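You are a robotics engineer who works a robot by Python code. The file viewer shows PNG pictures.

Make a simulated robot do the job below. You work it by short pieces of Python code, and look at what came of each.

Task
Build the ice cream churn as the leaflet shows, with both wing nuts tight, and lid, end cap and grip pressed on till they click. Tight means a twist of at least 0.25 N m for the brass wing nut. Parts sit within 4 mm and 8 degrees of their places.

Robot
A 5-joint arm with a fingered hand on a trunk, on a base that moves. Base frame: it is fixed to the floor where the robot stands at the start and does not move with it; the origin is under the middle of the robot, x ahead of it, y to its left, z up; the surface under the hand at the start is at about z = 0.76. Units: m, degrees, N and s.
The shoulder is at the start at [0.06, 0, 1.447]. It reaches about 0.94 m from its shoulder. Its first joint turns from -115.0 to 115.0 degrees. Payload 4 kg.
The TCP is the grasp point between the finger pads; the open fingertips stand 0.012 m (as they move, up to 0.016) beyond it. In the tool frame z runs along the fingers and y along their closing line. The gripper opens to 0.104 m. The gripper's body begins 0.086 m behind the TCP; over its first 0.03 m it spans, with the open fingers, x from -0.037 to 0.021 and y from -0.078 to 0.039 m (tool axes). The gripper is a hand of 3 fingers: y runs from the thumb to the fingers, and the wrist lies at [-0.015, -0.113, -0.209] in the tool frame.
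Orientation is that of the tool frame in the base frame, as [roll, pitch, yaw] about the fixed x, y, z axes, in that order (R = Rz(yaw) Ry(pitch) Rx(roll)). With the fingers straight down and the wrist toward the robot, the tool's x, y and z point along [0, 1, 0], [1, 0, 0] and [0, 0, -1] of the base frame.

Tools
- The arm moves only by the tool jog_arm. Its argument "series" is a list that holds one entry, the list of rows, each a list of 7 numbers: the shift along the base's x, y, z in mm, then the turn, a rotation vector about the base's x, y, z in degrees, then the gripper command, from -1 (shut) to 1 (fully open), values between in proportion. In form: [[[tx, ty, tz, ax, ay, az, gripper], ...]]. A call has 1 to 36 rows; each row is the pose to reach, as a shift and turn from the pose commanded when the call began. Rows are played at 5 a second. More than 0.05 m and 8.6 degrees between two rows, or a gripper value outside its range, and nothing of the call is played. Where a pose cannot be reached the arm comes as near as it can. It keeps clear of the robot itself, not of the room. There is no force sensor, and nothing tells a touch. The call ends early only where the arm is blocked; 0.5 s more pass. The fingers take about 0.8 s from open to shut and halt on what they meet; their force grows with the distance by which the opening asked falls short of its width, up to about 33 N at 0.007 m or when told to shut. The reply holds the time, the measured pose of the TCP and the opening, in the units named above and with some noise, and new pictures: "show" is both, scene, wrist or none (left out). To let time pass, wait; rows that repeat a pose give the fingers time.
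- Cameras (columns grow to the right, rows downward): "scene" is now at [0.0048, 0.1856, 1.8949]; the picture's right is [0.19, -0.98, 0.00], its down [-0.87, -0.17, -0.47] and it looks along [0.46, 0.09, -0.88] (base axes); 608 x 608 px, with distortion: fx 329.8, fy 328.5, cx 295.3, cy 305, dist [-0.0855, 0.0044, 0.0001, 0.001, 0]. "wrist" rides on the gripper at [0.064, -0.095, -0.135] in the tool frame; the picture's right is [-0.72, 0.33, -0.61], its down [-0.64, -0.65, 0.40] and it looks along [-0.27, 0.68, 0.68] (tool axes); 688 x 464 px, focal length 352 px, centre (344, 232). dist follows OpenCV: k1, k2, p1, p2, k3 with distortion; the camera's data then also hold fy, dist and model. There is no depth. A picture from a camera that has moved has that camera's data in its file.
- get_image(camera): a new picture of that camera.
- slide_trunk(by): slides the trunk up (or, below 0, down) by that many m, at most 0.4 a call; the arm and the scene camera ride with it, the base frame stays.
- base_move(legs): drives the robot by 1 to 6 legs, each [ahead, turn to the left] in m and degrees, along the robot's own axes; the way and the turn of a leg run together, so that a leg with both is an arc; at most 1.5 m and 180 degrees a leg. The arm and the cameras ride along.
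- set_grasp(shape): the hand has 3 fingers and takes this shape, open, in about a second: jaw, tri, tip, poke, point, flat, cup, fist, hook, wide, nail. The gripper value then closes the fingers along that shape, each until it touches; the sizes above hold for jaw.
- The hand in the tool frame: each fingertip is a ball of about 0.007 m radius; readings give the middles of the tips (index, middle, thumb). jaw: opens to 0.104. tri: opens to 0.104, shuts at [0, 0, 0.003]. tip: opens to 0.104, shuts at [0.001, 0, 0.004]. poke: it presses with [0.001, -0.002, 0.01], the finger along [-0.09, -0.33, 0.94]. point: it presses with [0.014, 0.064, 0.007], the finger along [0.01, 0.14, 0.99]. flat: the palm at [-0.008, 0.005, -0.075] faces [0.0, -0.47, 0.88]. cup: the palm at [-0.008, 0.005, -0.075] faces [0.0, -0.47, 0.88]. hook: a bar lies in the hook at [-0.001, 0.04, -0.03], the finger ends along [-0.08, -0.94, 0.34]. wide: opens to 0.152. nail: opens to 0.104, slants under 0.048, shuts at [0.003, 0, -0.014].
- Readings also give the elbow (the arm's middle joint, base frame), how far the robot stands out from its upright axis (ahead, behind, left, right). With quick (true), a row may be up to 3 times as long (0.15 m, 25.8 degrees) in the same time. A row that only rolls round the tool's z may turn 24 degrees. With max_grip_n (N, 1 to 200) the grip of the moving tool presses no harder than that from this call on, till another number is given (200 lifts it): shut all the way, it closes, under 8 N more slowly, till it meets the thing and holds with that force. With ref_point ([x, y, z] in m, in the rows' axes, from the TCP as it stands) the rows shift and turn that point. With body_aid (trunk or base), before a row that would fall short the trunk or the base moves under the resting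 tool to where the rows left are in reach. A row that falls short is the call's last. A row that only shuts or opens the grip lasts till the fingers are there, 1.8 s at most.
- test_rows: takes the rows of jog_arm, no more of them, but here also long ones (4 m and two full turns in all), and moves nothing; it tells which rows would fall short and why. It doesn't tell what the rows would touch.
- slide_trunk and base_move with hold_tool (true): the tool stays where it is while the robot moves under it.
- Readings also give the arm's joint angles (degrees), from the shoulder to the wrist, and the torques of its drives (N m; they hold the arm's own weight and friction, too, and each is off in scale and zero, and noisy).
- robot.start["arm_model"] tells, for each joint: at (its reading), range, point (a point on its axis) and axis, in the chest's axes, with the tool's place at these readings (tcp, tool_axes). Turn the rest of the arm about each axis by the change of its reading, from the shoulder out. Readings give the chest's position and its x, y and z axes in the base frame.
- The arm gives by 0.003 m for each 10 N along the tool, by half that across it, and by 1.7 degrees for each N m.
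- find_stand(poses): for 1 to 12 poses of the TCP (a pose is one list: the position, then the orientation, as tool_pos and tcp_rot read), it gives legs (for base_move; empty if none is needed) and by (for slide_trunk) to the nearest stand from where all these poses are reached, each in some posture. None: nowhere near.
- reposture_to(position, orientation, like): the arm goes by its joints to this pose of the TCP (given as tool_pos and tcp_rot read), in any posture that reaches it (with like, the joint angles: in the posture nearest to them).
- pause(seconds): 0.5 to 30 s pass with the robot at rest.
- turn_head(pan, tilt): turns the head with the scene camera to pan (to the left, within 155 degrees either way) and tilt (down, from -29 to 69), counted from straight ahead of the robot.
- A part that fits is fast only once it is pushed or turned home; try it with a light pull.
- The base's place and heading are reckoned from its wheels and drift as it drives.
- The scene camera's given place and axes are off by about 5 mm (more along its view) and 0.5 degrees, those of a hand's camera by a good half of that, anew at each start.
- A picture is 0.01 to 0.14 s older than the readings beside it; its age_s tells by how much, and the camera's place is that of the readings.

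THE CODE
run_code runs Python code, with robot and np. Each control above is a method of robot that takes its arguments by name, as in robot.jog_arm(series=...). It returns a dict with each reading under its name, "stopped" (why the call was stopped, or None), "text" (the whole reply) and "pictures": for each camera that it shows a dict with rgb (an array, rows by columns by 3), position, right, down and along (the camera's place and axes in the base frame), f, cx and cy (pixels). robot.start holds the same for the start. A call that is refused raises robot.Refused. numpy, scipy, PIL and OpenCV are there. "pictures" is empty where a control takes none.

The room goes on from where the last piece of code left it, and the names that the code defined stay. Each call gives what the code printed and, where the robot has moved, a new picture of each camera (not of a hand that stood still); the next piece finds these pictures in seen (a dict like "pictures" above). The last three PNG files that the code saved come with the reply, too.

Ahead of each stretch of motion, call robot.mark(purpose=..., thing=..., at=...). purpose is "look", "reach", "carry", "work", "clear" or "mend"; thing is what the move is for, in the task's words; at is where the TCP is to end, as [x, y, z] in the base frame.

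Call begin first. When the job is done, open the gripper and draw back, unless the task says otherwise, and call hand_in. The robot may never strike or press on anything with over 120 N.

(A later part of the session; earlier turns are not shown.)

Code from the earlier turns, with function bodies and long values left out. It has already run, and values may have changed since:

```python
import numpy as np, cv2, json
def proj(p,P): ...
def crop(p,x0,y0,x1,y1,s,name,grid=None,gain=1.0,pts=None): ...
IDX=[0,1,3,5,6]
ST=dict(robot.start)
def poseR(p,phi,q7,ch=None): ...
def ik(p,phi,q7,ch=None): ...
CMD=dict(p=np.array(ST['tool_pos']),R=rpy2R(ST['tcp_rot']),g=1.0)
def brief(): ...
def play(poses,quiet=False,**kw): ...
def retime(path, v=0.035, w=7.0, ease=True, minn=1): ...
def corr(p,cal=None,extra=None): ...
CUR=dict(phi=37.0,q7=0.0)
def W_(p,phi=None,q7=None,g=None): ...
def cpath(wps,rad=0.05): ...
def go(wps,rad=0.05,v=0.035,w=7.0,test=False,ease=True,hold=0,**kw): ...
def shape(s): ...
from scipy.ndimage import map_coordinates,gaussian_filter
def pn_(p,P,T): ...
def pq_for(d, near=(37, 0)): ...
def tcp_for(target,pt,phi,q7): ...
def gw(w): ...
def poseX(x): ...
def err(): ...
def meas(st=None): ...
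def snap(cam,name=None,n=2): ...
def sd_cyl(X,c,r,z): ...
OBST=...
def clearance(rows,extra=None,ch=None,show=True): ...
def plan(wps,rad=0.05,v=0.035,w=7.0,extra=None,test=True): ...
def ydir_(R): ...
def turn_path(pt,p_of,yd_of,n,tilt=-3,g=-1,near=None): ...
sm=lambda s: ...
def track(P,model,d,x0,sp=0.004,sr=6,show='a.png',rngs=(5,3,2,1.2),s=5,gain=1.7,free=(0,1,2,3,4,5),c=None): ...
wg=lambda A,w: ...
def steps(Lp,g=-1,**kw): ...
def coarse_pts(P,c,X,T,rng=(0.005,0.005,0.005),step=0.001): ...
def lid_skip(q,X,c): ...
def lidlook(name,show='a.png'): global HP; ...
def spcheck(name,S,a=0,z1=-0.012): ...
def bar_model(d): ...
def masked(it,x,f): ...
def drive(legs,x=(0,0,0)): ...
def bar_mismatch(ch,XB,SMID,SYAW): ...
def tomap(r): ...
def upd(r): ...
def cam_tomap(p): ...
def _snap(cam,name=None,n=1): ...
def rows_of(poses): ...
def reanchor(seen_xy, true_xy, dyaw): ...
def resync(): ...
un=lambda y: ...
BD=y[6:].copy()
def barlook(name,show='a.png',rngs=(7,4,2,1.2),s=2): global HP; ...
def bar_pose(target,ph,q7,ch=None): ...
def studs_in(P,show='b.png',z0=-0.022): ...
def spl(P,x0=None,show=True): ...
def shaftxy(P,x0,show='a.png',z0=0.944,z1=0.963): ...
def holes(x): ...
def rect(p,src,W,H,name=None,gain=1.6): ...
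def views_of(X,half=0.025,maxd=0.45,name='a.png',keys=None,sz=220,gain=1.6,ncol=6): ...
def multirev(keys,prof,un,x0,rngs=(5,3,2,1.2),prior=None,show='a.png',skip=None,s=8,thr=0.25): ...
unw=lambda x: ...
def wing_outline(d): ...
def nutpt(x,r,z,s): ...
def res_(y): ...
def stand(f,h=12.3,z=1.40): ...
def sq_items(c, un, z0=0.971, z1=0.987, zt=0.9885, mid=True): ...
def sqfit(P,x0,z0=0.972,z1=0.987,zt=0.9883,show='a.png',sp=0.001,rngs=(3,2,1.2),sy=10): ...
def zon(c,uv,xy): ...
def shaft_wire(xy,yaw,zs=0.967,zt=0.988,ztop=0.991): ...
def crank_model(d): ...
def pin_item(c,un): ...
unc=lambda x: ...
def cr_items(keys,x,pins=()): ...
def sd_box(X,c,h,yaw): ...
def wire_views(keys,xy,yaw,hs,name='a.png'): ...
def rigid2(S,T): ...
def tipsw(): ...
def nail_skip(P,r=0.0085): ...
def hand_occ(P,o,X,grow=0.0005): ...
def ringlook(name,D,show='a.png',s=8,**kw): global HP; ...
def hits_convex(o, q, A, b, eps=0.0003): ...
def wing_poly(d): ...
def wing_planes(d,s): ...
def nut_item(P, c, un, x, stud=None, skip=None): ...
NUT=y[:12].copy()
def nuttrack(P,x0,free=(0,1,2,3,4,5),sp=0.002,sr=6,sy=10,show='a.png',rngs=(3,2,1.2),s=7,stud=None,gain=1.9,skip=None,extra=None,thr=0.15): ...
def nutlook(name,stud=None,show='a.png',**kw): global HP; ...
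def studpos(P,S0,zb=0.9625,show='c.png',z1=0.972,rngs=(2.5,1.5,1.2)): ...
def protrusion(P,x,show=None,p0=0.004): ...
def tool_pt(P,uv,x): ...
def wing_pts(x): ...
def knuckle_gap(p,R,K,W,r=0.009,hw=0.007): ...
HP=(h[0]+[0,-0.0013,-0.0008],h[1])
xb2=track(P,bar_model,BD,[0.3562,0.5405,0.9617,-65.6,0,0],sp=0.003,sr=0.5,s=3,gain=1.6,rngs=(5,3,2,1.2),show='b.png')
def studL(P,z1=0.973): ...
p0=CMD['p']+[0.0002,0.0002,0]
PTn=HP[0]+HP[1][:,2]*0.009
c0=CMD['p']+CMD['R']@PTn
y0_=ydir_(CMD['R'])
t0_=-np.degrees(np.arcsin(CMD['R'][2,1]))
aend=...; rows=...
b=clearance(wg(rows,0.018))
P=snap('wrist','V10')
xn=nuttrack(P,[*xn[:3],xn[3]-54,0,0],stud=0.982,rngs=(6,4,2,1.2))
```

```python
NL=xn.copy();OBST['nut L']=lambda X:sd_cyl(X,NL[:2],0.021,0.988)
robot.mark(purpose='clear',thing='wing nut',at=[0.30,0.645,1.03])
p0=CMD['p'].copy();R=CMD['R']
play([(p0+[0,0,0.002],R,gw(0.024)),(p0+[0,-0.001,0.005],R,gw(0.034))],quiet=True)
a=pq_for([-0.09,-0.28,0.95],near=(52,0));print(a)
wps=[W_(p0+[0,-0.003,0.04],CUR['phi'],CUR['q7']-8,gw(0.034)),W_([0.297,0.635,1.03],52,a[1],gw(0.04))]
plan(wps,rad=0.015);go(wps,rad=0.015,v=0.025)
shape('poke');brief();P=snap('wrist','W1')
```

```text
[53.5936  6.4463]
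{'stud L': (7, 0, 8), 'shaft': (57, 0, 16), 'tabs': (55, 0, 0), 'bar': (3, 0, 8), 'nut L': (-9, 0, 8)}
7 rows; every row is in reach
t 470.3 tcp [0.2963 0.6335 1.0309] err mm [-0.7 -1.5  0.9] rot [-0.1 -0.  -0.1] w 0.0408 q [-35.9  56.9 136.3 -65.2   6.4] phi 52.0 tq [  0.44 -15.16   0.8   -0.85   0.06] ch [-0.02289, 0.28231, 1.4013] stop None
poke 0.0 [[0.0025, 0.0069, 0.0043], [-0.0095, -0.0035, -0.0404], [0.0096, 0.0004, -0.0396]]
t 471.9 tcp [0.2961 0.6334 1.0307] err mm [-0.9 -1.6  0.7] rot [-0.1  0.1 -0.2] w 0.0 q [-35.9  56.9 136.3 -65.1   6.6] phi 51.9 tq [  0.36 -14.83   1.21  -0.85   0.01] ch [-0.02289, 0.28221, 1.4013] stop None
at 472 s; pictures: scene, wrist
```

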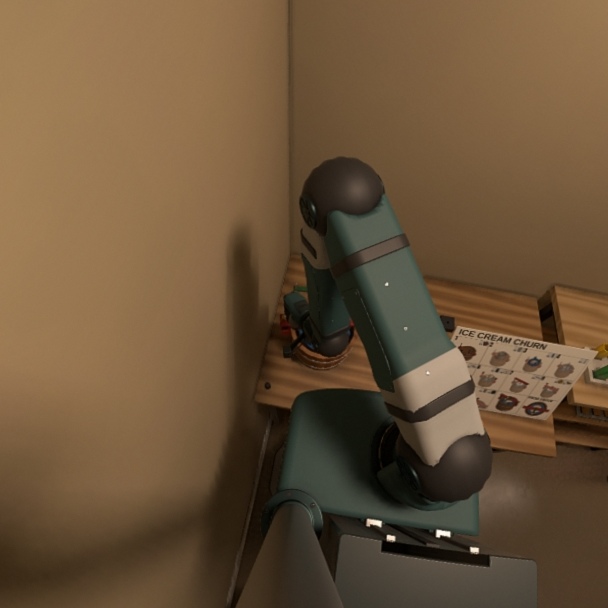

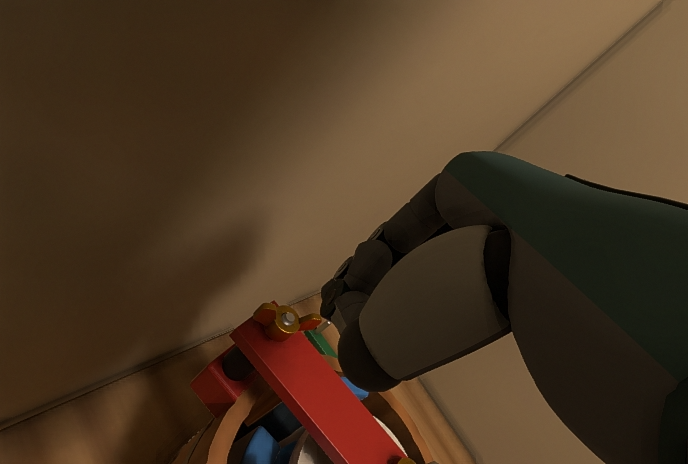

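```python
_hand_occ2=hand_occ
def hand_occ(P,o,X,grow=0.0005):
    if P.get('st',{}).get('shape')=='poke' and 'tp' in P:
        f=np.array(P['st']['fingertips'])[0];C=np.array([f+t*np.array([0.05,0.3,-0.95]) for t in(0,0.006,0.012,0.02,0.03)])@P['tR'].T+P['tp']
        D=X-o;Ln=np.linalg.norm(D,axis=1);D=D/Ln[:,None];tt=D@(C-o).T;dist=np.sqrt(np.maximum(((C-o)**2).sum(1)[None]-tt**2,0));uv=proj(corr(P),X)
        return ((dist<0.008)&(tt<Ln[:,None]+0.003)).any(1)|(cv2.dilate(PMASK,np.ones((3,3)))[np.round(uv[:,1]).astype(int).clip(0,463),np.round(uv[:,0]).astype(int).clip(0,687)]>0)
    return _hand_occ2(P,o,X,grow)
PMASK=np.zeros((464,688),np.uint8);cv2.fillPoly(PMASK,[np.array([[333,300],[345,290],[348,262],[375,238],[445,168],[688,150],[688,464],[400,385],[365,394],[338,365],[338,335]])],1)
NL=nuttrack(P,[*NL[:2],0.9667,NL[3],0,0],free=(0,1,2,3),stud=0.982,rngs=(4,3,2,1.2),show=None);print(NL,protrusion(P,NL))
GK=np.array([0.0025,0.0069,0.0043]);PHK,Q7K=48,6;ZK=0.9772
def orbit(c,a,rho=0.0187,z=None): 
    p=tcp_for([c[0]+rho*np.cos(np.radians(a)),c[1]+rho*np.sin(np.radians(a)),z or ZK],GK,PHK,Q7K);return (p,poseR(p,PHK,Q7K)[0],1.0)
CL=np.array([0.3067,0.6500])-0.5*np.array([-0.0005,-0.0016]);a0=NL[3]+60
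robot.mark(purpose='work',thing='wing nut',at=orbit(CL,-150)[0].tolist())
wps=[W_(orbit(CL,a0,0.020,1.005)[0],PHK,Q7K,1.0),W_(orbit(CL,a0,0.020)[0])];path,end=cpath(wps,0.015);rows=retime(path,0.02,7)+[orbit(CL,a) for a in np.linspace(a0,-150,8)[1:]]
b=clearance([(p,R,-1) for p,R,g in rows]);assert b['left wall'][0]>0.008
play(rows);CUR['phi'],CUR['q7']=PHK,Q7K;AK=-150
def tipang(c): p_,R_=meas();t=p_+R_@np.array(ST['fingertips'][0]);return np.degrees(np.arctan2(t[1]-c[1],t[0]-c[0])),np.hypot(*(t[:2]-c[:2])),t[2]
P=snap('wrist','W2');ta=tipang(NL);print(ta,ST['fingertips']);x=nuttrack(P,[*NL[:3],ta[0]-26,0,0],free=(0,1,2,3),stud=0.982,rngs=(5,3,2,1.2));print(x);crop(P,270,255,400,365,7,'b.png',grid=10,gain=1.8);
```

```text
fit [  0.3068   0.6512   0.9663 -65.0003] sd [0.0005 0.0003 0.0006 0.5765] med px 0.21 n 111
fit [  0.307    0.6512   0.9661 -64.7987] sd [0.0005 0.0003 0.0006 0.5254] med px 0.23 n 112
fit [0.0034] sd [0.0001] med px 0.15 n 24
[  0.307    0.6512   0.9661 -64.7987   0.       0.    ] 0.0033993499276875035
{'tub': (58, 5, 8), 'stud L': (5, 4, 8), 'tabs': (36, 7, 8), 'lid': (54, 7, 8), 'bar': (6, 4, 8), 'nut L': (-12, 3, 8)}
t 474.9 tcp [0.2861 0.6327 0.9819] err mm [-1.4 -1.3  2. ] rot [ 0.3 -0.1 -0.1] w 0.0 q [-36.8  64.2 130.9 -63.4   6.1] phi 48.3 tq [ -0.25 -15.59   1.05  -0.82   0.09] ch [-0.02309, 0.28221, 1.4012] stop None
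(np.float64(-144.27241643238665), np.float64(0.027554543861999136), np.float64(0.9790081894097975)) [[0.0025, 0.0001, 0.0032], [-0.0097, -0.0042, -0.0474], [0.0059, -0.0028, -0.0409]]
fit [   0.3046    0.6498    0.9684 -172.4285] sd [0.002  0.0011 0.0019 0.5261] med px 0.32 n 51
fit [   0.3039    0.6493    0.9692 -172.779 ] sd [0.002  0.0011 0.0019 0.5605] med px 0.32 n 50
[   0.3039    0.6493    0.9692 -172.779     0.        0.    ]
at 475 s; pictures: scene, wrist, a.png, b.png
```

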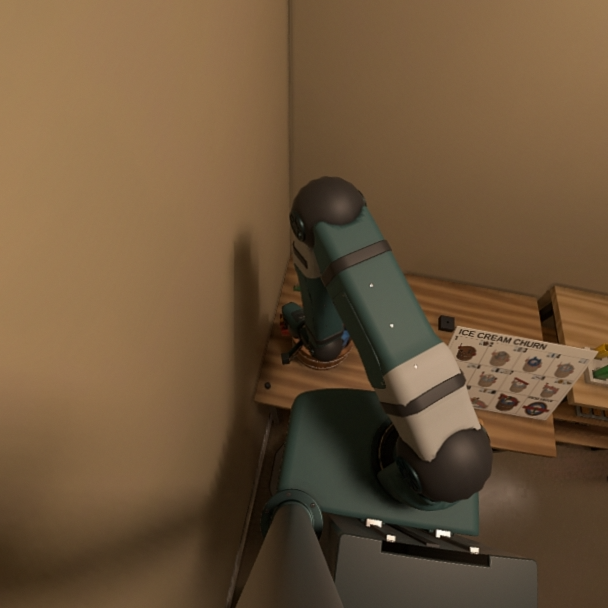

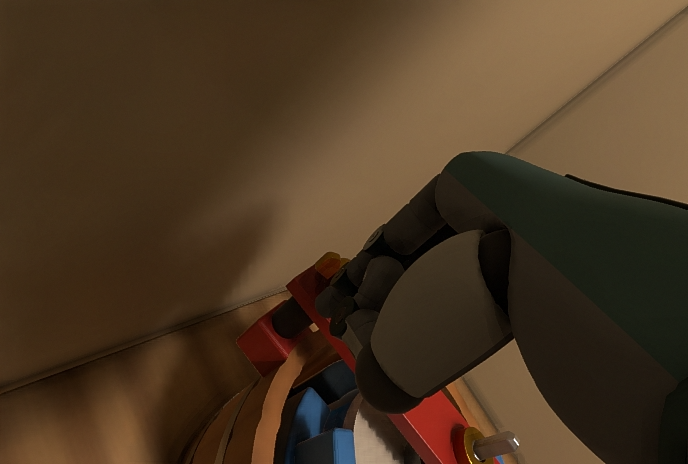

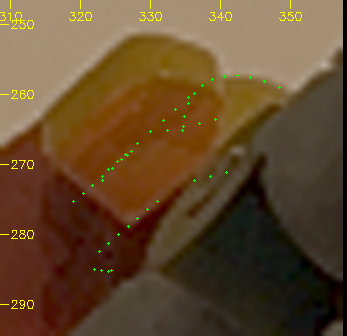

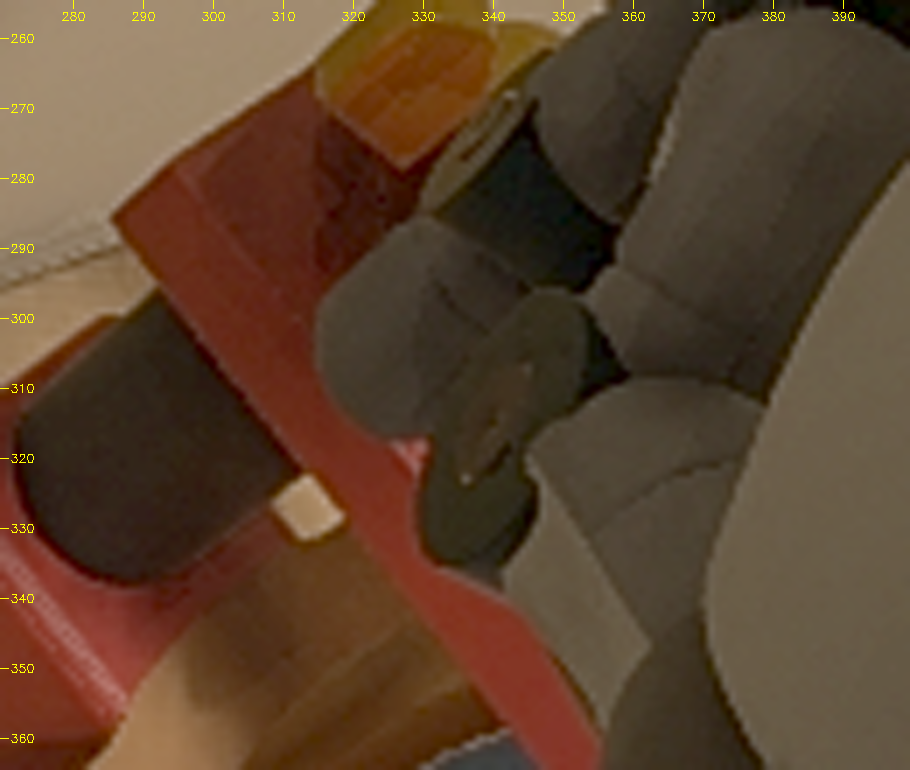

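```python
def yawscan(P,x0,yaws,dz=(0,),stud=0.982):
    c=corr(P);im=gaussian_filter(np.sqrt(P['rgb'].astype(float)),(0.7,0.7,0));gy,gx=np.gradient(im,axis=(0,1));out=[]
    for z in dz:
      for a in yaws:
        x=np.array([x0[0],x0[1],x0[2]+z,a,0,0]);it=nut_item(P,c,lambda x:(*poseX(x),NUT),x,stud);X,T=it[1](x);k=np.hypot(*(X[:,:2]-x[:2]).T)>0.0102
        if k.sum()<6: continue
        uv,n=pn_(c,X[k],T[k]);best=0
        for du in(-2,-1,0,1,2):
            for dv in(-2,-1,0,1,2):
                u=np.round(uv+[du,dv]).astype(int);u[:,0]=u[:,0].clip(0,687);u[:,1]=u[:,1].clip(0,463);g=np.linalg.norm(gx[u[:,1],u[:,0]]*n[:,:1]+gy[u[:,1],u[:,0]]*n[:,1:],axis=1);best=max(best,np.sqrt(g).sum()/(len(g)+10))
        out.append((round(best,3),a,z))
    out.sort(reverse=True);print(out[:4]);return out[0]
s_,a,z=yawscan(P,[0.3068,0.6505,0.9665],range(-180,0,4))
x=nuttrack(P,[0.3068,0.6505,0.9665,a,0,0],free=(0,1,2,3),sp=0.0007,stud=0.982,s=10);print(x)
```

```text
[(np.float64(0.96), -20, 0), (np.float64(0.942), -16, 0), (np.float64(0.938), -24, 0), (np.float64(0.764), -12, 0)]
fit [  0.3071   0.6505   0.9672 -18.3848] sd [0.0006 0.0004 0.0006 0.6488] med px 0.17 n 46
fit [  0.3071   0.6505   0.9672 -18.3806] sd [0.0006 0.0004 0.0006 0.649 ] med px 0.17 n 46
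[  0.3071   0.6505   0.9672 -18.3806   0.       0.    ]
at 475 s; pictures: a.png
```

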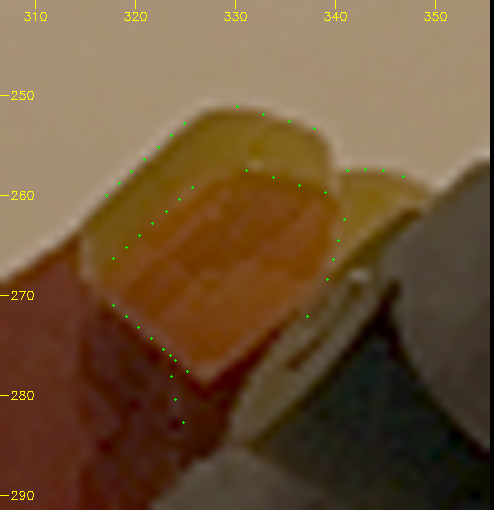

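```python
GK=np.array([0.0025,0.0003,0.0032]);CL=np.array([0.3070,0.6506])+[0.0006,0.0008];ZK=0.9765
A_=np.linspace(-150,-370,10)[1:];rows=[orbit(CL,a,0.0187+0.004*(i==0)) for i,a in enumerate(A_)]
b=clearance([(p,R,-1) for p,R,g in rows]);assert b['left wall'][0]>0.008
play(rows);AK=-370
def stirlook(name,C,z,show='a.png',p0=0.004):
    P=snap('wrist',name);ta=tipang(C);print('finger',np.round(ta,4),ST['fingertips'][0]);s_,a,_=yawscan(P,[*C[:2],z],np.arange(ta[0]-190,ta[0]-10,4.))
    x=nuttrack(P,[*C[:2],z,a,0,0],free=(0,1,2,3),sp=0.001,stud=0.982,s=9,show=show);pr=protrusion(P,x,'c.png',p0);print('nut',np.round(x[:4],4),'ahead of finger %.0f'%(ta[0]-x[3]),'stud out %.2f mm'%(pr*1e3));return P,x,pr
P,x,pr=stirlook('W3',[0.3070,0.6506],0.966)
```

```text
{'left wall': (40, 3, 3), 'tub': (57, 8, 8), 'stud L': (-3, 5, 9), 'tabs': (41, 8, 8), 'bar': (6, 1, 8), 'nut L': (-19, 5, 8)}
t 477.2 tcp [0.3254 0.6445 0.9808] err mm [-1.8 -1.   1.4] rot [0.1 0.  0.1] w 0.0 q [-34.1  63.7 125.7 -57.6   6.2] phi 48.2 tq [  0.88 -15.05   1.26  -0.64  -0.09] ch [-0.0219, 0.2804, 1.402] stop None
finger [-2.1145  0.0219  0.9777] [0.0012, 0.0054, 0.0043]
[(np.float64(0.996), np.float64(-20.114494716852818), 0), (np.float64(0.864), np.float64(-16.114494716852818), 0), (np.float64(0.792), np.float64(-192.11449471685282), 0), (np.float64(0.75), np.float64(-24.114494716852818), 0)]
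fit [  0.3066   0.6494   0.9665 -21.52  ] sd [0.0003 0.0001 0.0004 0.2206] med px 0.15 n 102
fit [  0.3065   0.6494   0.9666 -21.4843] sd [0.0003 0.0001 0.0004 0.225 ] med px 0.14 n 106
fit [0.0037] sd [0.0001] med px 0.05 n 24
nut [  0.3065   0.6494   0.9666 -21.4843] ahead of finger 19 stud out 3.70 mm
at 477 s; pictures: scene, wrist, a.png, c.png
```

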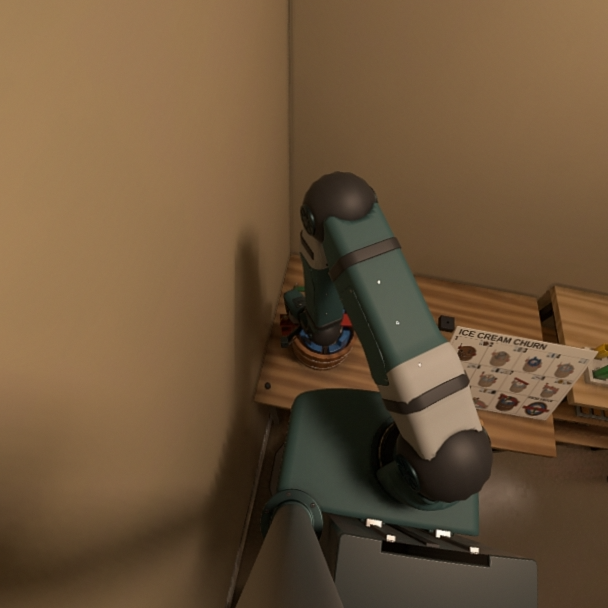

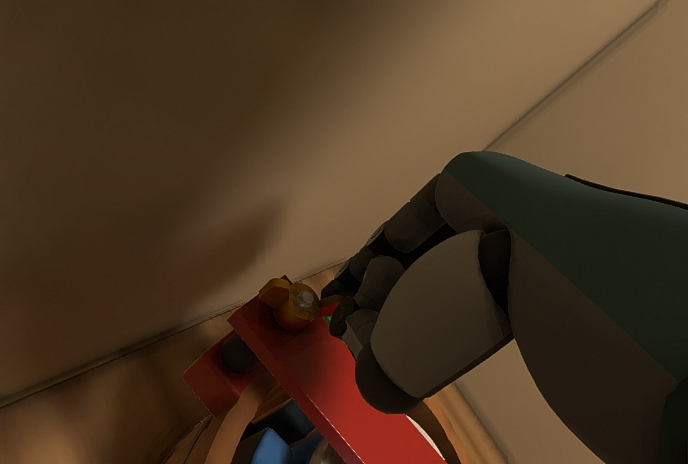

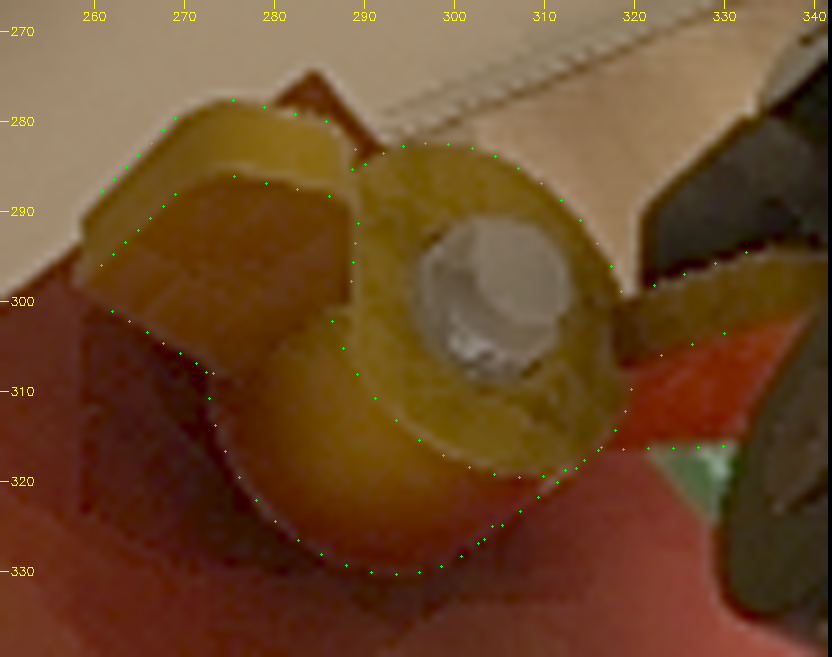

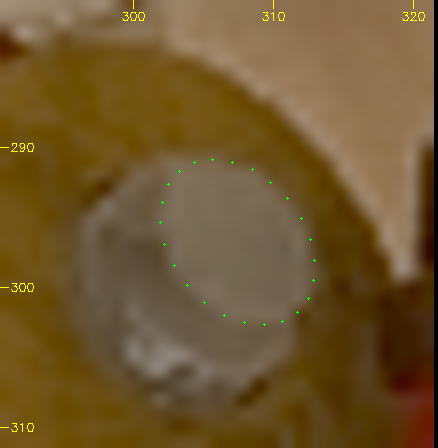

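```python
GK=np.array([0.0022,0.0012,0.0034]);RHO=0.0168
def stir(C,a0,a1,step=26,rho=None,z=None,**kw):
    n=int(np.ceil(abs(a1-a0)/step));return play([orbit(C,a,rho or RHO,z) for a in np.linspace(a0,a1,n+1)[1:]],**kw)
CL=np.array([0.3068,0.6500])+[0.0008,0.0008]
stir(CL,-370,-750,max_grip_n=12);AK=-750
P,x,pr=stirlook('W4',[0.3068,0.650],0.9655)
```

```text
t 480.8 tcp [0.3219 0.6374 0.9812] err mm [-0.6 -2.   1.7] rot [-0.1  0.1 -0.3] w 0.0 q [-33.8  63.5 127.  -58.4   6.1] phi 47.9 tq [  0.93 -14.29   1.58  -0.6   -0.07] ch [-0.02181, 0.2803, 1.402] stop None
finger [-17.2088   0.0211   0.9784] [0.0009, 0.0074, 0.0043]
[(np.float64(0.953), np.float64(-35.208834732506176), 0), (np.float64(0.933), np.float64(-39.208834732506176), 0), (np.float64(0.928), np.float64(-31.208834732506176), 0), (np.float64(0.855), np.float64(-207.20883473250618), 0)]
fit [  0.3067   0.6494   0.965  -37.1749] sd [0.0003 0.0002 0.0004 0.2706] med px 0.15 n 111
fit [  0.3067   0.6494   0.965  -37.2103] sd [0.0003 0.0002 0.0004 0.2804] med px 0.16 n 110
fit [0.005] sd [0.0001] med px 0.07 n 24
nut [  0.3067   0.6494   0.965  -37.2103] ahead of finger 20 stud out 4.95 mm
at 481 s; pictures: scene, wrist, a.png, c.png
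```

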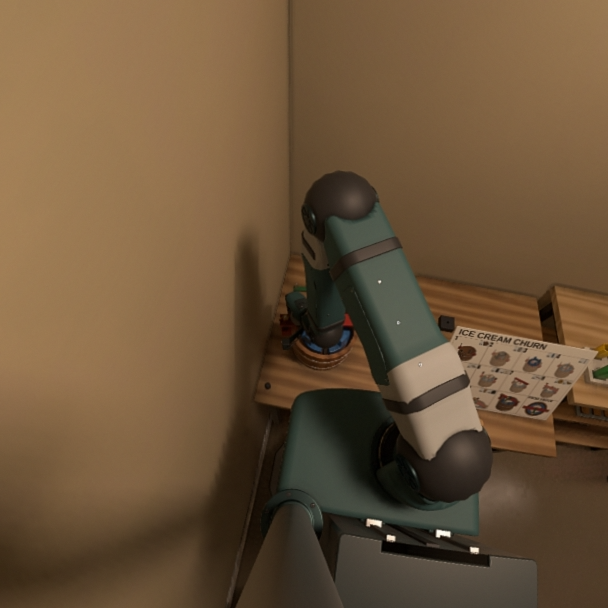

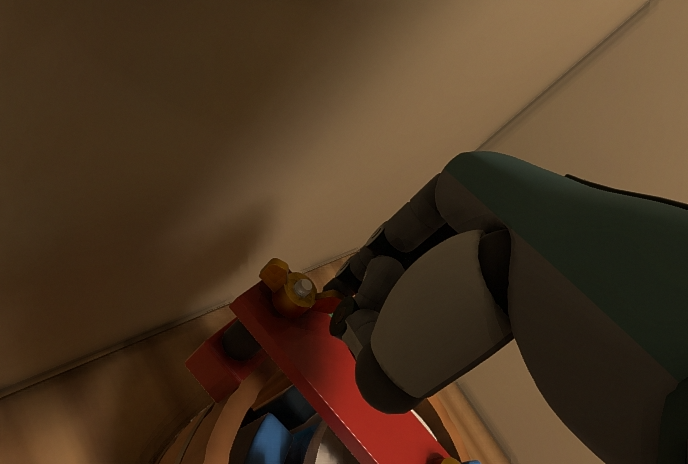

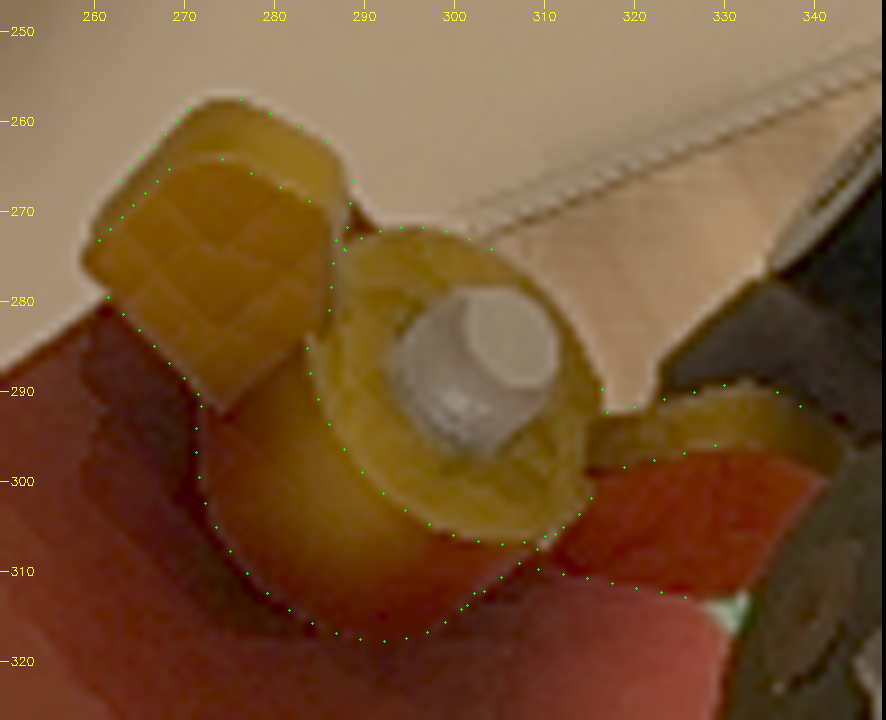

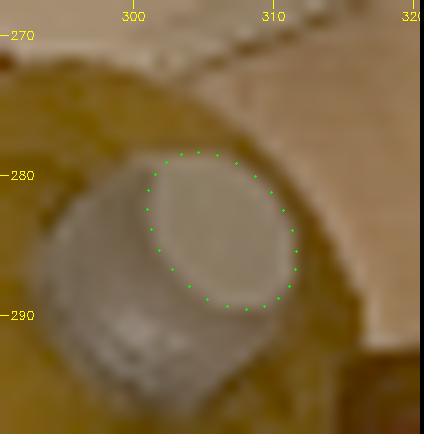

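```python
stir(CL,AK,AK-360);AK-=360
P,x,pr=stirlook('W5',[0.3068,0.650],0.964,p0=0.0062)
if 0.0057<pr<0.0066:
    stir(CL,AK,AK-360);AK-=360
    P,x,pr=stirlook('W6',[0.3068,0.650],0.9628,p0=0.0075)
```

```text
t 484.1 tcp [0.3216 0.637  0.9801] err mm [-0.9 -2.3  0.6] rot [-0.  -0.3 -0.1] w 0.0 q [-33.9  64.  126.8 -59.    5.9] phi 48.2 tq [  1.27 -15.05   1.73  -0.49  -0.06] ch [-0.0219, 0.2804, 1.402] stop None
finger [-20.9849   0.021    0.9764] [0.0003, 0.0064, 0.005]
[(np.float64(0.903), np.float64(-38.98490673661911), 0), (np.float64(0.881), np.float64(-42.98490673661911), 0), (np.float64(0.873), np.float64(-34.98490673661911), 0), (np.float64(0.809), np.float64(-210.9849067366191), 0)]
fit [  0.3096   0.6512   0.9609 -39.3357] sd [0.0007 0.0003 0.0008 0.4689] med px 0.48 n 109
fit [  0.3088   0.6508   0.9619 -39.104 ] sd [0.0007 0.0003 0.0008 0.4759] med px 0.55 n 107
fit [0.0052] sd [0.0001] med px 0.50 n 24
nut [  0.3088   0.6508   0.9619 -39.104 ] ahead of finger 18 stud out 5.18 mm
at 484 s; pictures: scene, wrist, a.png, c.png
```

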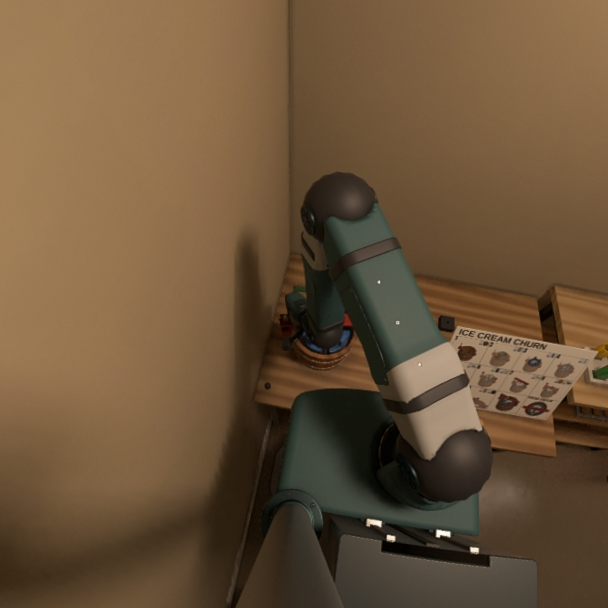

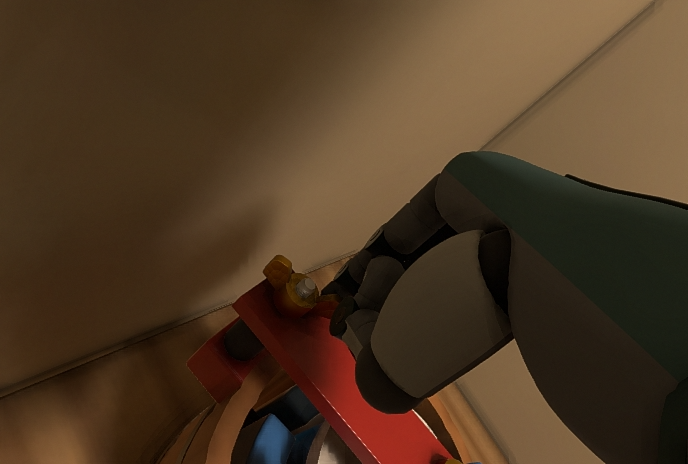

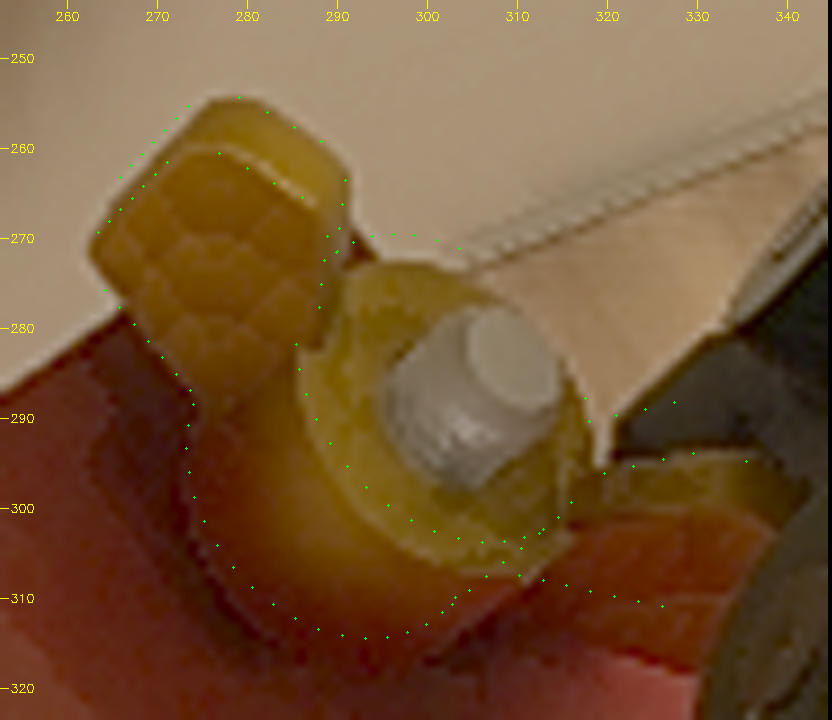

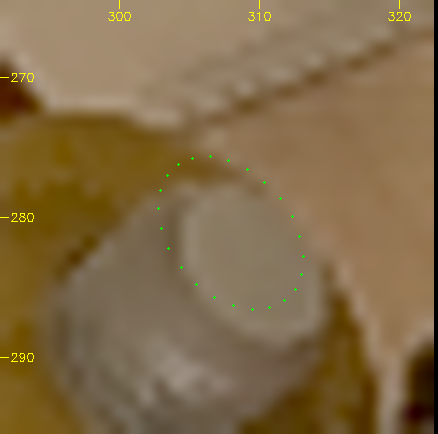

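```python
def nutfind(P,C,z,yaws,show='a.png',stud=0.982):
    c=corr(P);x=np.array([C[0],C[1],z,0,0,0.])
    s_,x[3],_=yawscan(P,x,yaws)
    it=nut_item(P,c,lambda x:(*poseX(x),NUT),x,stud);x[:3]+=coarse_pts(P,c,*it[1](x),(0.003,0.003,0.001))
    s_,x[3],_=yawscan(P,x,x[3]+np.arange(-12,13,2.))
    x=nuttrack(P,x,free=(0,1,2,3),sp=0.0015,stud=stud,s=9,show=show);pr=protrusion(P,x,'c.png',0.982-0.0118-z);print('nut',np.round(x[:4],4),'stud out %.2f mm'%(pr*1e3));return x,pr
def stirlook(name,C,z):
    P=snap('wrist',name);ta=tipang(C);print('finger',np.round(ta,4),ST['fingertips'][0]);x,pr=nutfind(P,C,z,np.arange(ta[0]-190,ta[0]-10,4.));return P,x,pr
x,pr=nutfind(P,[0.3068,0.650],0.964,np.arange(-60,-20,4.))
```

```text
[(np.float64(0.917), np.float64(-36.0), 0), (np.float64(0.894), np.float64(-40.0), 0), (np.float64(0.875), np.float64(-44.0), 0), (np.float64(0.837), np.float64(-32.0), 0)]
[(np.float64(0.935), np.float64(-38.0), 0), (np.float64(0.925), np.float64(-42.0), 0), (np.float64(0.918), np.float64(-36.0), 0), (np.float64(0.902), np.float64(-40.0), 0)]
fit [  0.3084   0.6502   0.9631 -37.559 ] sd [0.0005 0.0003 0.0007 0.4861] med px 0.46 n 108
fit [  0.3085   0.6503   0.9628 -37.8329] sd [0.0006 0.0003 0.0007 0.5175] med px 0.43 n 108
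fit [0.0048] sd [0.0001] med px 0.51 n 24
nut [  0.3085   0.6503   0.9628 -37.8329] stud out 4.80 mm
at 484 s; pictures: a.png, c.png
```

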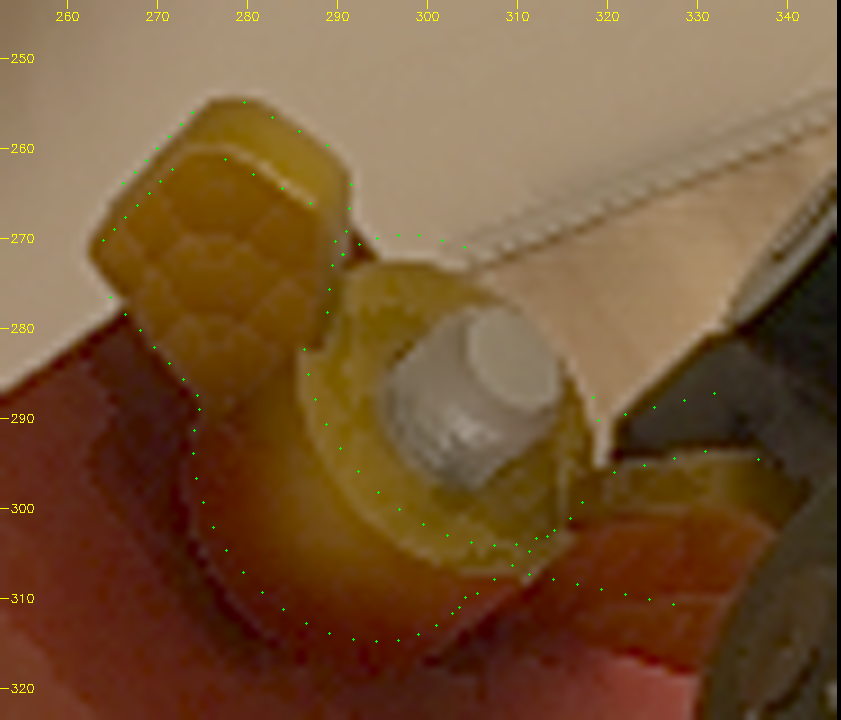

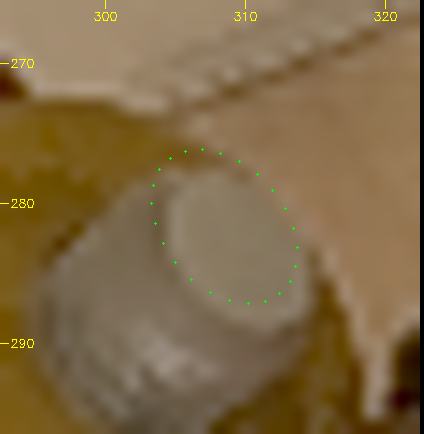

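```python
import io,contextlib
def quiet(f,*a,**k):
    with contextlib.redirect_stdout(io.StringIO()): return f(*a,**k)
def nutscore(P,x,stud=0.982):
    c=corr(P);im=gaussian_filter(np.sqrt(P['rgb'].astype(float)),(0.7,0.7,0));gy,gx=np.gradient(im,axis=(0,1));X,T=nut_item(P,c,lambda x:(*poseX(x),NUT),x,stud)[1](x);uv,n=pn_(c,X,T)
    g=np.stack([map_coordinates(gx[...,k],uv[:,::-1].T,order=1)*n[:,0]+map_coordinates(gy[...,k],uv[:,::-1].T,order=1)*n[:,1] for k in range(3)]);return np.sqrt(np.linalg.norm(g,axis=0)).sum()/(len(X)+10)
def nutfind(P,C,z,yaws,show='a.png',stud=0.982,top=3):
    c=corr(P);D=[]
    for dx in np.arange(-0.003,0.0031,0.0015):
        for dy in np.arange(-0.003,0.0031,0.0015):
            s0=np.array([C[0]+dx,C[1]+dy,z,0,0,0.]);D+=[(nutscore(P,np.r_[s0[:3],a,0,0]),s0[0],s0[1],a) for a in yaws]
    D.sort(reverse=True);F=[]
    for d in D[:6]:
        x=quiet(nuttrack,P,[d[1],d[2],z,d[3],0,0],free=(0,1,2,3),sp=0.0015,stud=stud,show=None);F.append((nutscore(P,x),x))
    x=max(F,key=lambda f:f[0])[1];x=nuttrack(P,x,free=(0,1,2,3),sp=0.0015,stud=stud,s=9,show=show,rngs=(1.5,1.2))
    pr=protrusion(P,x,'c.png',0.982-0.0118-z);print('nut',np.round(x[:4],4),'stud out %.2f mm'%(pr*1e3));return x,pr
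def stirlook(name,C,z,yaws=None):
    P=snap('wrist',name);ta=tipang(C);print('finger',np.round(ta,4),ST['fingertips'][0]);x,pr=nutfind(P,C,z,yaws if yaws is not None else np.arange(ta[0]-44,ta[0]-10,4.));return P,x,pr
x,pr=nutfind(P,[0.3068,0.650],0.964,np.arange(-60,-20,4.))
```

```text
fit [  0.3063   0.6482   0.9638 -45.4937] sd [0.0003 0.0002 0.0004 0.3384] med px 0.15 n 108
fit [  0.3063   0.6482   0.9638 -45.4936] sd [0.0003 0.0002 0.0004 0.3384] med px 0.15 n 108
fit [0.0063] sd [0.0001] med px 0.09 n 24
nut [  0.3063   0.6482   0.9638 -45.4936] stud out 6.31 mm
at 484 s; pictures: a.png, c.png
```

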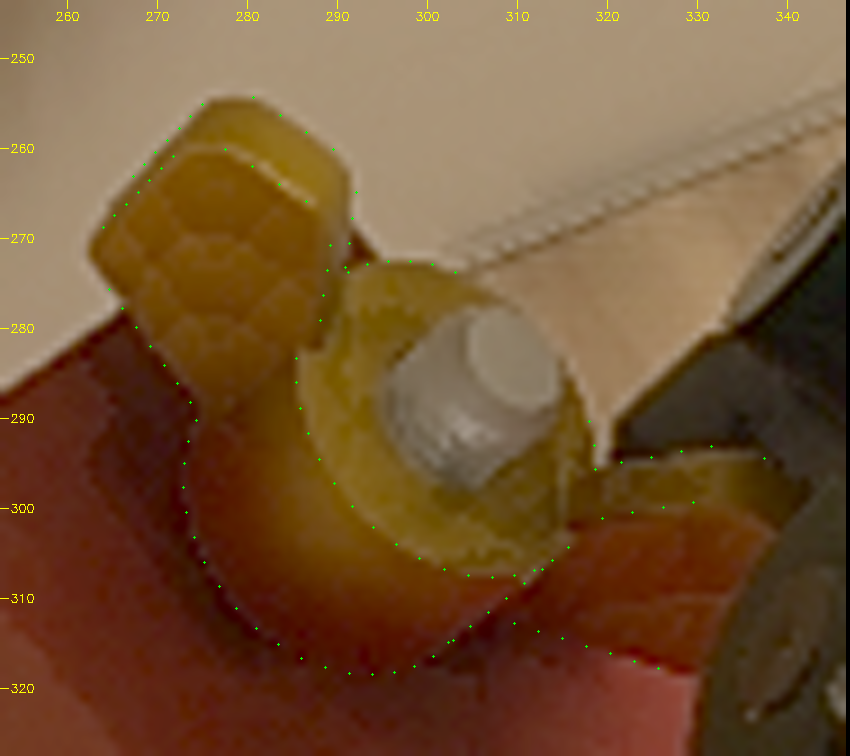

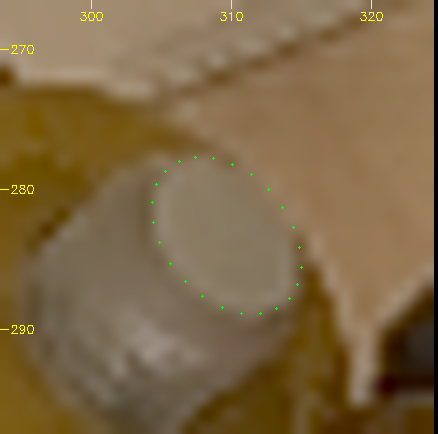

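```python
CL=np.array([0.3066,0.6490])+[0.0008,0.0010]
stir(CL,AK,AK-360);AK-=360
P,x,pr=stirlook('W6',[0.3065,0.649],0.9626)
```

```text
t 487.4 tcp [0.3224 0.6374 0.982 ] err mm [ 0.1 -1.2  2.6] rot [ 0.2 -0.3 -0.1] w 0.0 q [-33.8  63.7 127.  -59.    5.9] phi 48.3 tq [  1.06 -14.29   2.26  -0.38  -0.13] ch [-0.02161, 0.2803, 1.402] stop None
finger [-18.4025   0.0203   0.9795] [0.0013, 0.0054, 0.0037]
fit [  0.3076   0.6492   0.963  -51.416 ] sd [0.0003 0.0002 0.0004 0.3122] med px 0.17 n 112
fit [  0.3076   0.6492   0.963  -51.4157] sd [0.0003 0.0002 0.0004 0.3122] med px 0.17 n 112
fit [0.0075] sd [0.0001] med px 0.10 n 24
nut [  0.3076   0.6492   0.963  -51.4157] stud out 7.51 mm
at 488 s; pictures: scene, wrist, a.png, c.png
```

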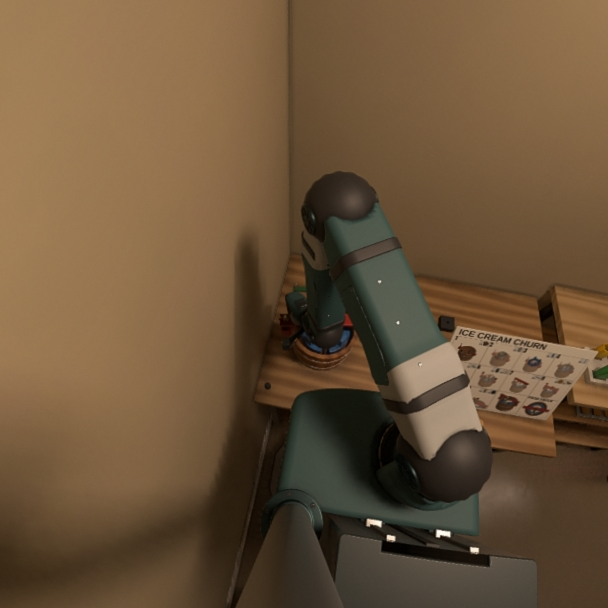

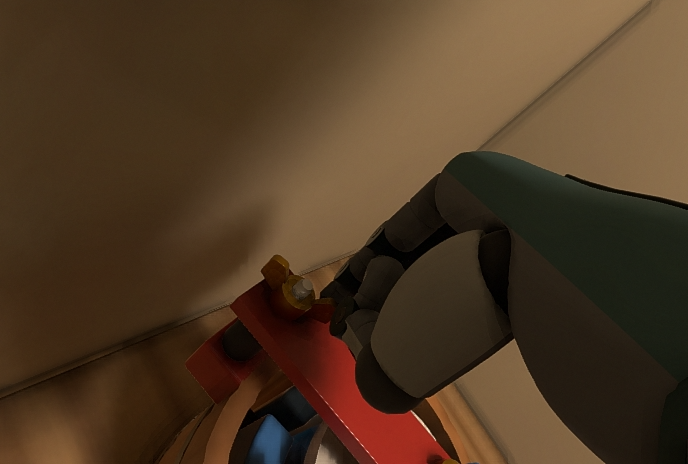

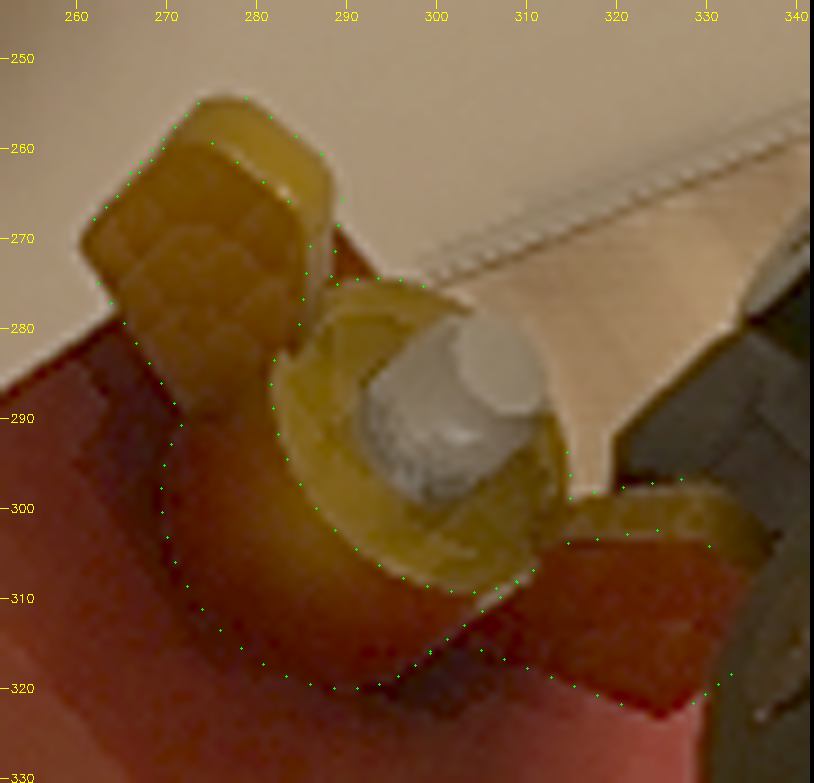

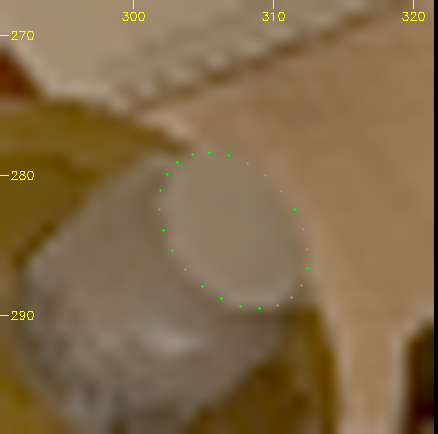

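```python
def wrap(a): return (a+180)%360-180
def feel(C,Cn,nmax=10,step=28,lim=22):
    global AK
    prev=None
    for i in range(nmax):
        stir(C,AK,AK-step,step=30,quiet=True);AK-=step;ta=tipang(Cn);lag=wrap(ta[0]-AK);tq=np.array(ST['joint torques'])[IDX]
        print(round(wrap(AK)),'finger %.0f rho %.4f z %.4f lag %.0f'%(*ta,lag),'tip',ST['fingertips'][0],'err',np.round(err()*1e3,1),'tq',tq)
        if lag>lim or abs(tq[0])>2.6 or ta[1]>0.0235: return True
    return False
CN=np.array([0.3069,0.6492])
stir(CL,AK,AK-120);AK-=120;print(tipang(CN),wrap(AK))
print(feel(CL,CN,9))
P=snap('wrist','W7');crop(P,250,235,400,365,6,'b.png',grid=10,gain=1.8);
```

```text
t 489.0 tcp [0.2909 0.636  0.9811] err mm [-2.5 -2.6  1.6] rot [-0.  -0.  -0.2] w 0.0 q [-36.7  64.  130.  -62.    6. ] phi 48.0 tq [ -0.22 -17.19  -0.99  -1.4    0.09] ch [-0.02209, 0.2821, 1.4014] stop None
(np.float64(-146.26119960534047), np.float64(0.026195591802039644), np.float64(0.979555461404326)) -150
-178 finger -159 rho 0.0276 z 0.9793 lag 19 tip [0.0037, -0.0065, 0.001] err [-3.  -5.2  1.8] tq [  1.87 -18.13  -2.92  -1.8   -0.06]
True
at 490 s; pictures: scene, wrist, b.png
```

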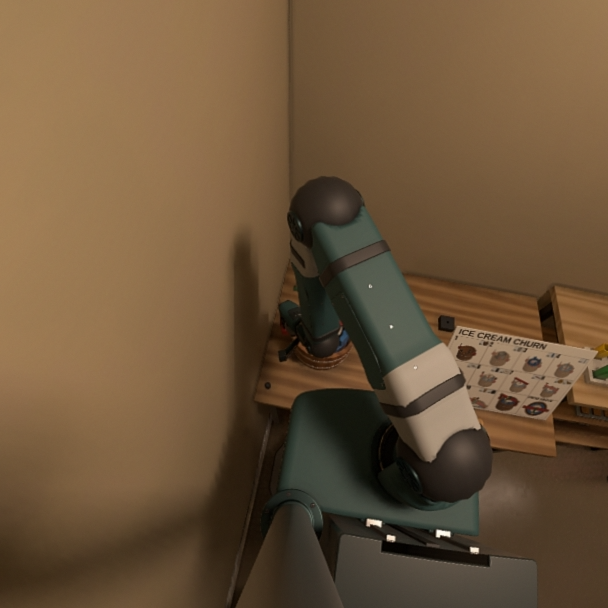

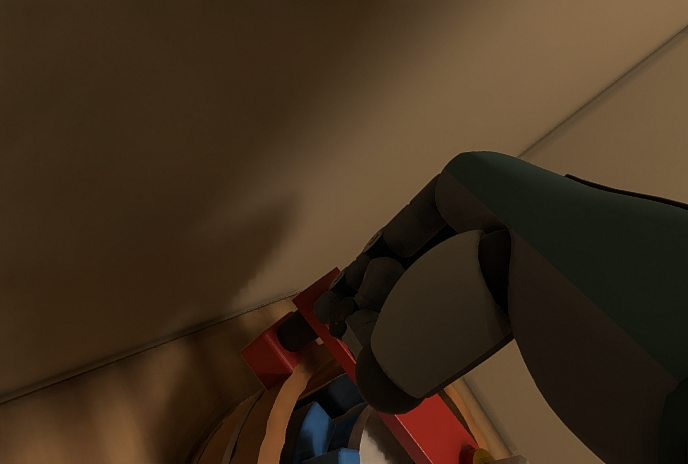

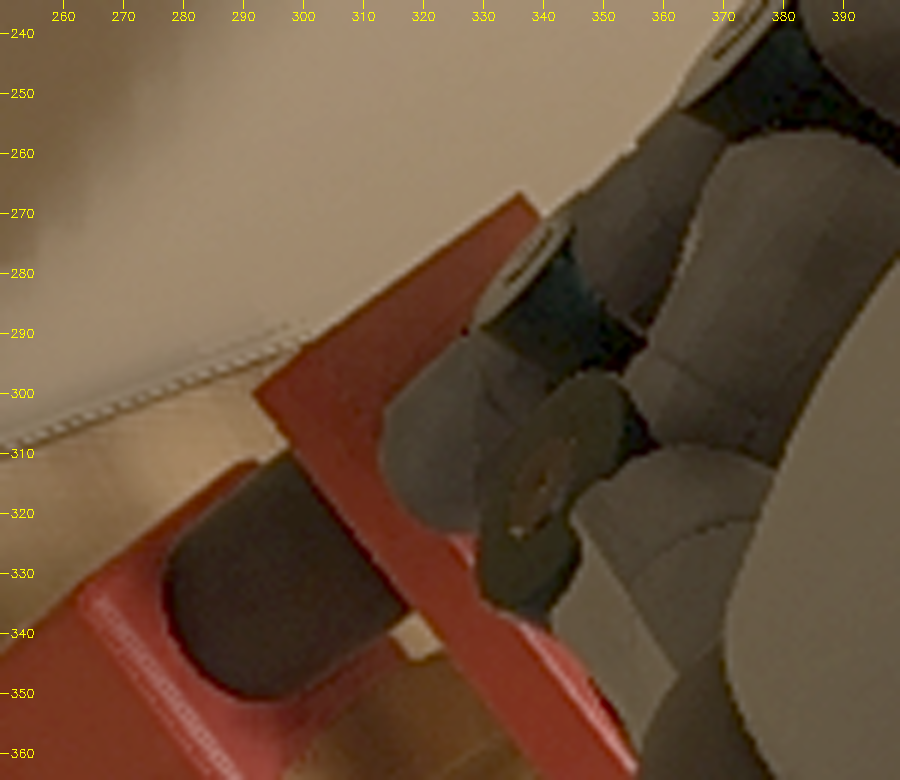

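```python
robot.mark(purpose='clear',thing='wing nut',at=orbit(CL,-30,0.02,1.0)[0].tolist())
play([orbit(CL,-168,0.024),orbit(CL,-160,0.030,0.980),orbit(CL,-155,0.028,0.994),orbit(CL,-120,0.014,1.003),orbit(CL,-40,0.016,1.003),orbit(CL,-25,0.02,1.001)])
P,x,pr=stirlook('W8',[0.3065,0.649],0.9622,yaws=np.arange(-180,0,6.))
xb3=track(P,bar_model,BD,xb2,sp=0.002,sr=0.3,s=3,gain=1.6,rngs=(3,2,1.2),show='b.png');print(xb3)
```

```text
t 491.7 tcp [0.3249 0.6373 1.0057] err mm [-1.  -1.2  1.7] rot [-0.2 -0.1 -0. ] w 0.0 q [-33.4  59.  129.7 -56.6   5.8] phi 47.9 tq [  0.5  -15.2    0.35  -0.94   0.  ] ch [-0.02239, 0.2825, 1.4012] stop None
finger [-26.9455   0.0187   1.0028] [0.0033, 0.0004, 0.0032]
fit [   0.3064    0.6502    0.9641 -155.636 ] sd [0.0004 0.0002 0.0006 0.1293] med px 0.19 n 142
fit [   0.3064    0.6502    0.9641 -155.6366] sd [0.0004 0.0002 0.0006 0.1295] med px 0.19 n 143
fit [0.0076] sd [0.0001] med px 0.11 n 24
nut [   0.3064    0.6502    0.9641 -155.6366] stud out 7.65 mm
fit [  0.3559   0.5397   0.9627 -65.6467  -0.0026   0.0167] sd [0.0004 0.0002 0.0006 0.1744 0.0038 0.0056] med px 0.10 n 135
fit [  0.3559   0.5397   0.9627 -65.65    -0.0026   0.0166] sd [0.0004 0.0002 0.0006 0.175  0.0038 0.0056] med px 0.10 n 135
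[  0.3559   0.5397   0.9627 -65.65    -0.0026   0.0166]
at 492 s; pictures: scene, wrist, a.png, c.png, b.png
```

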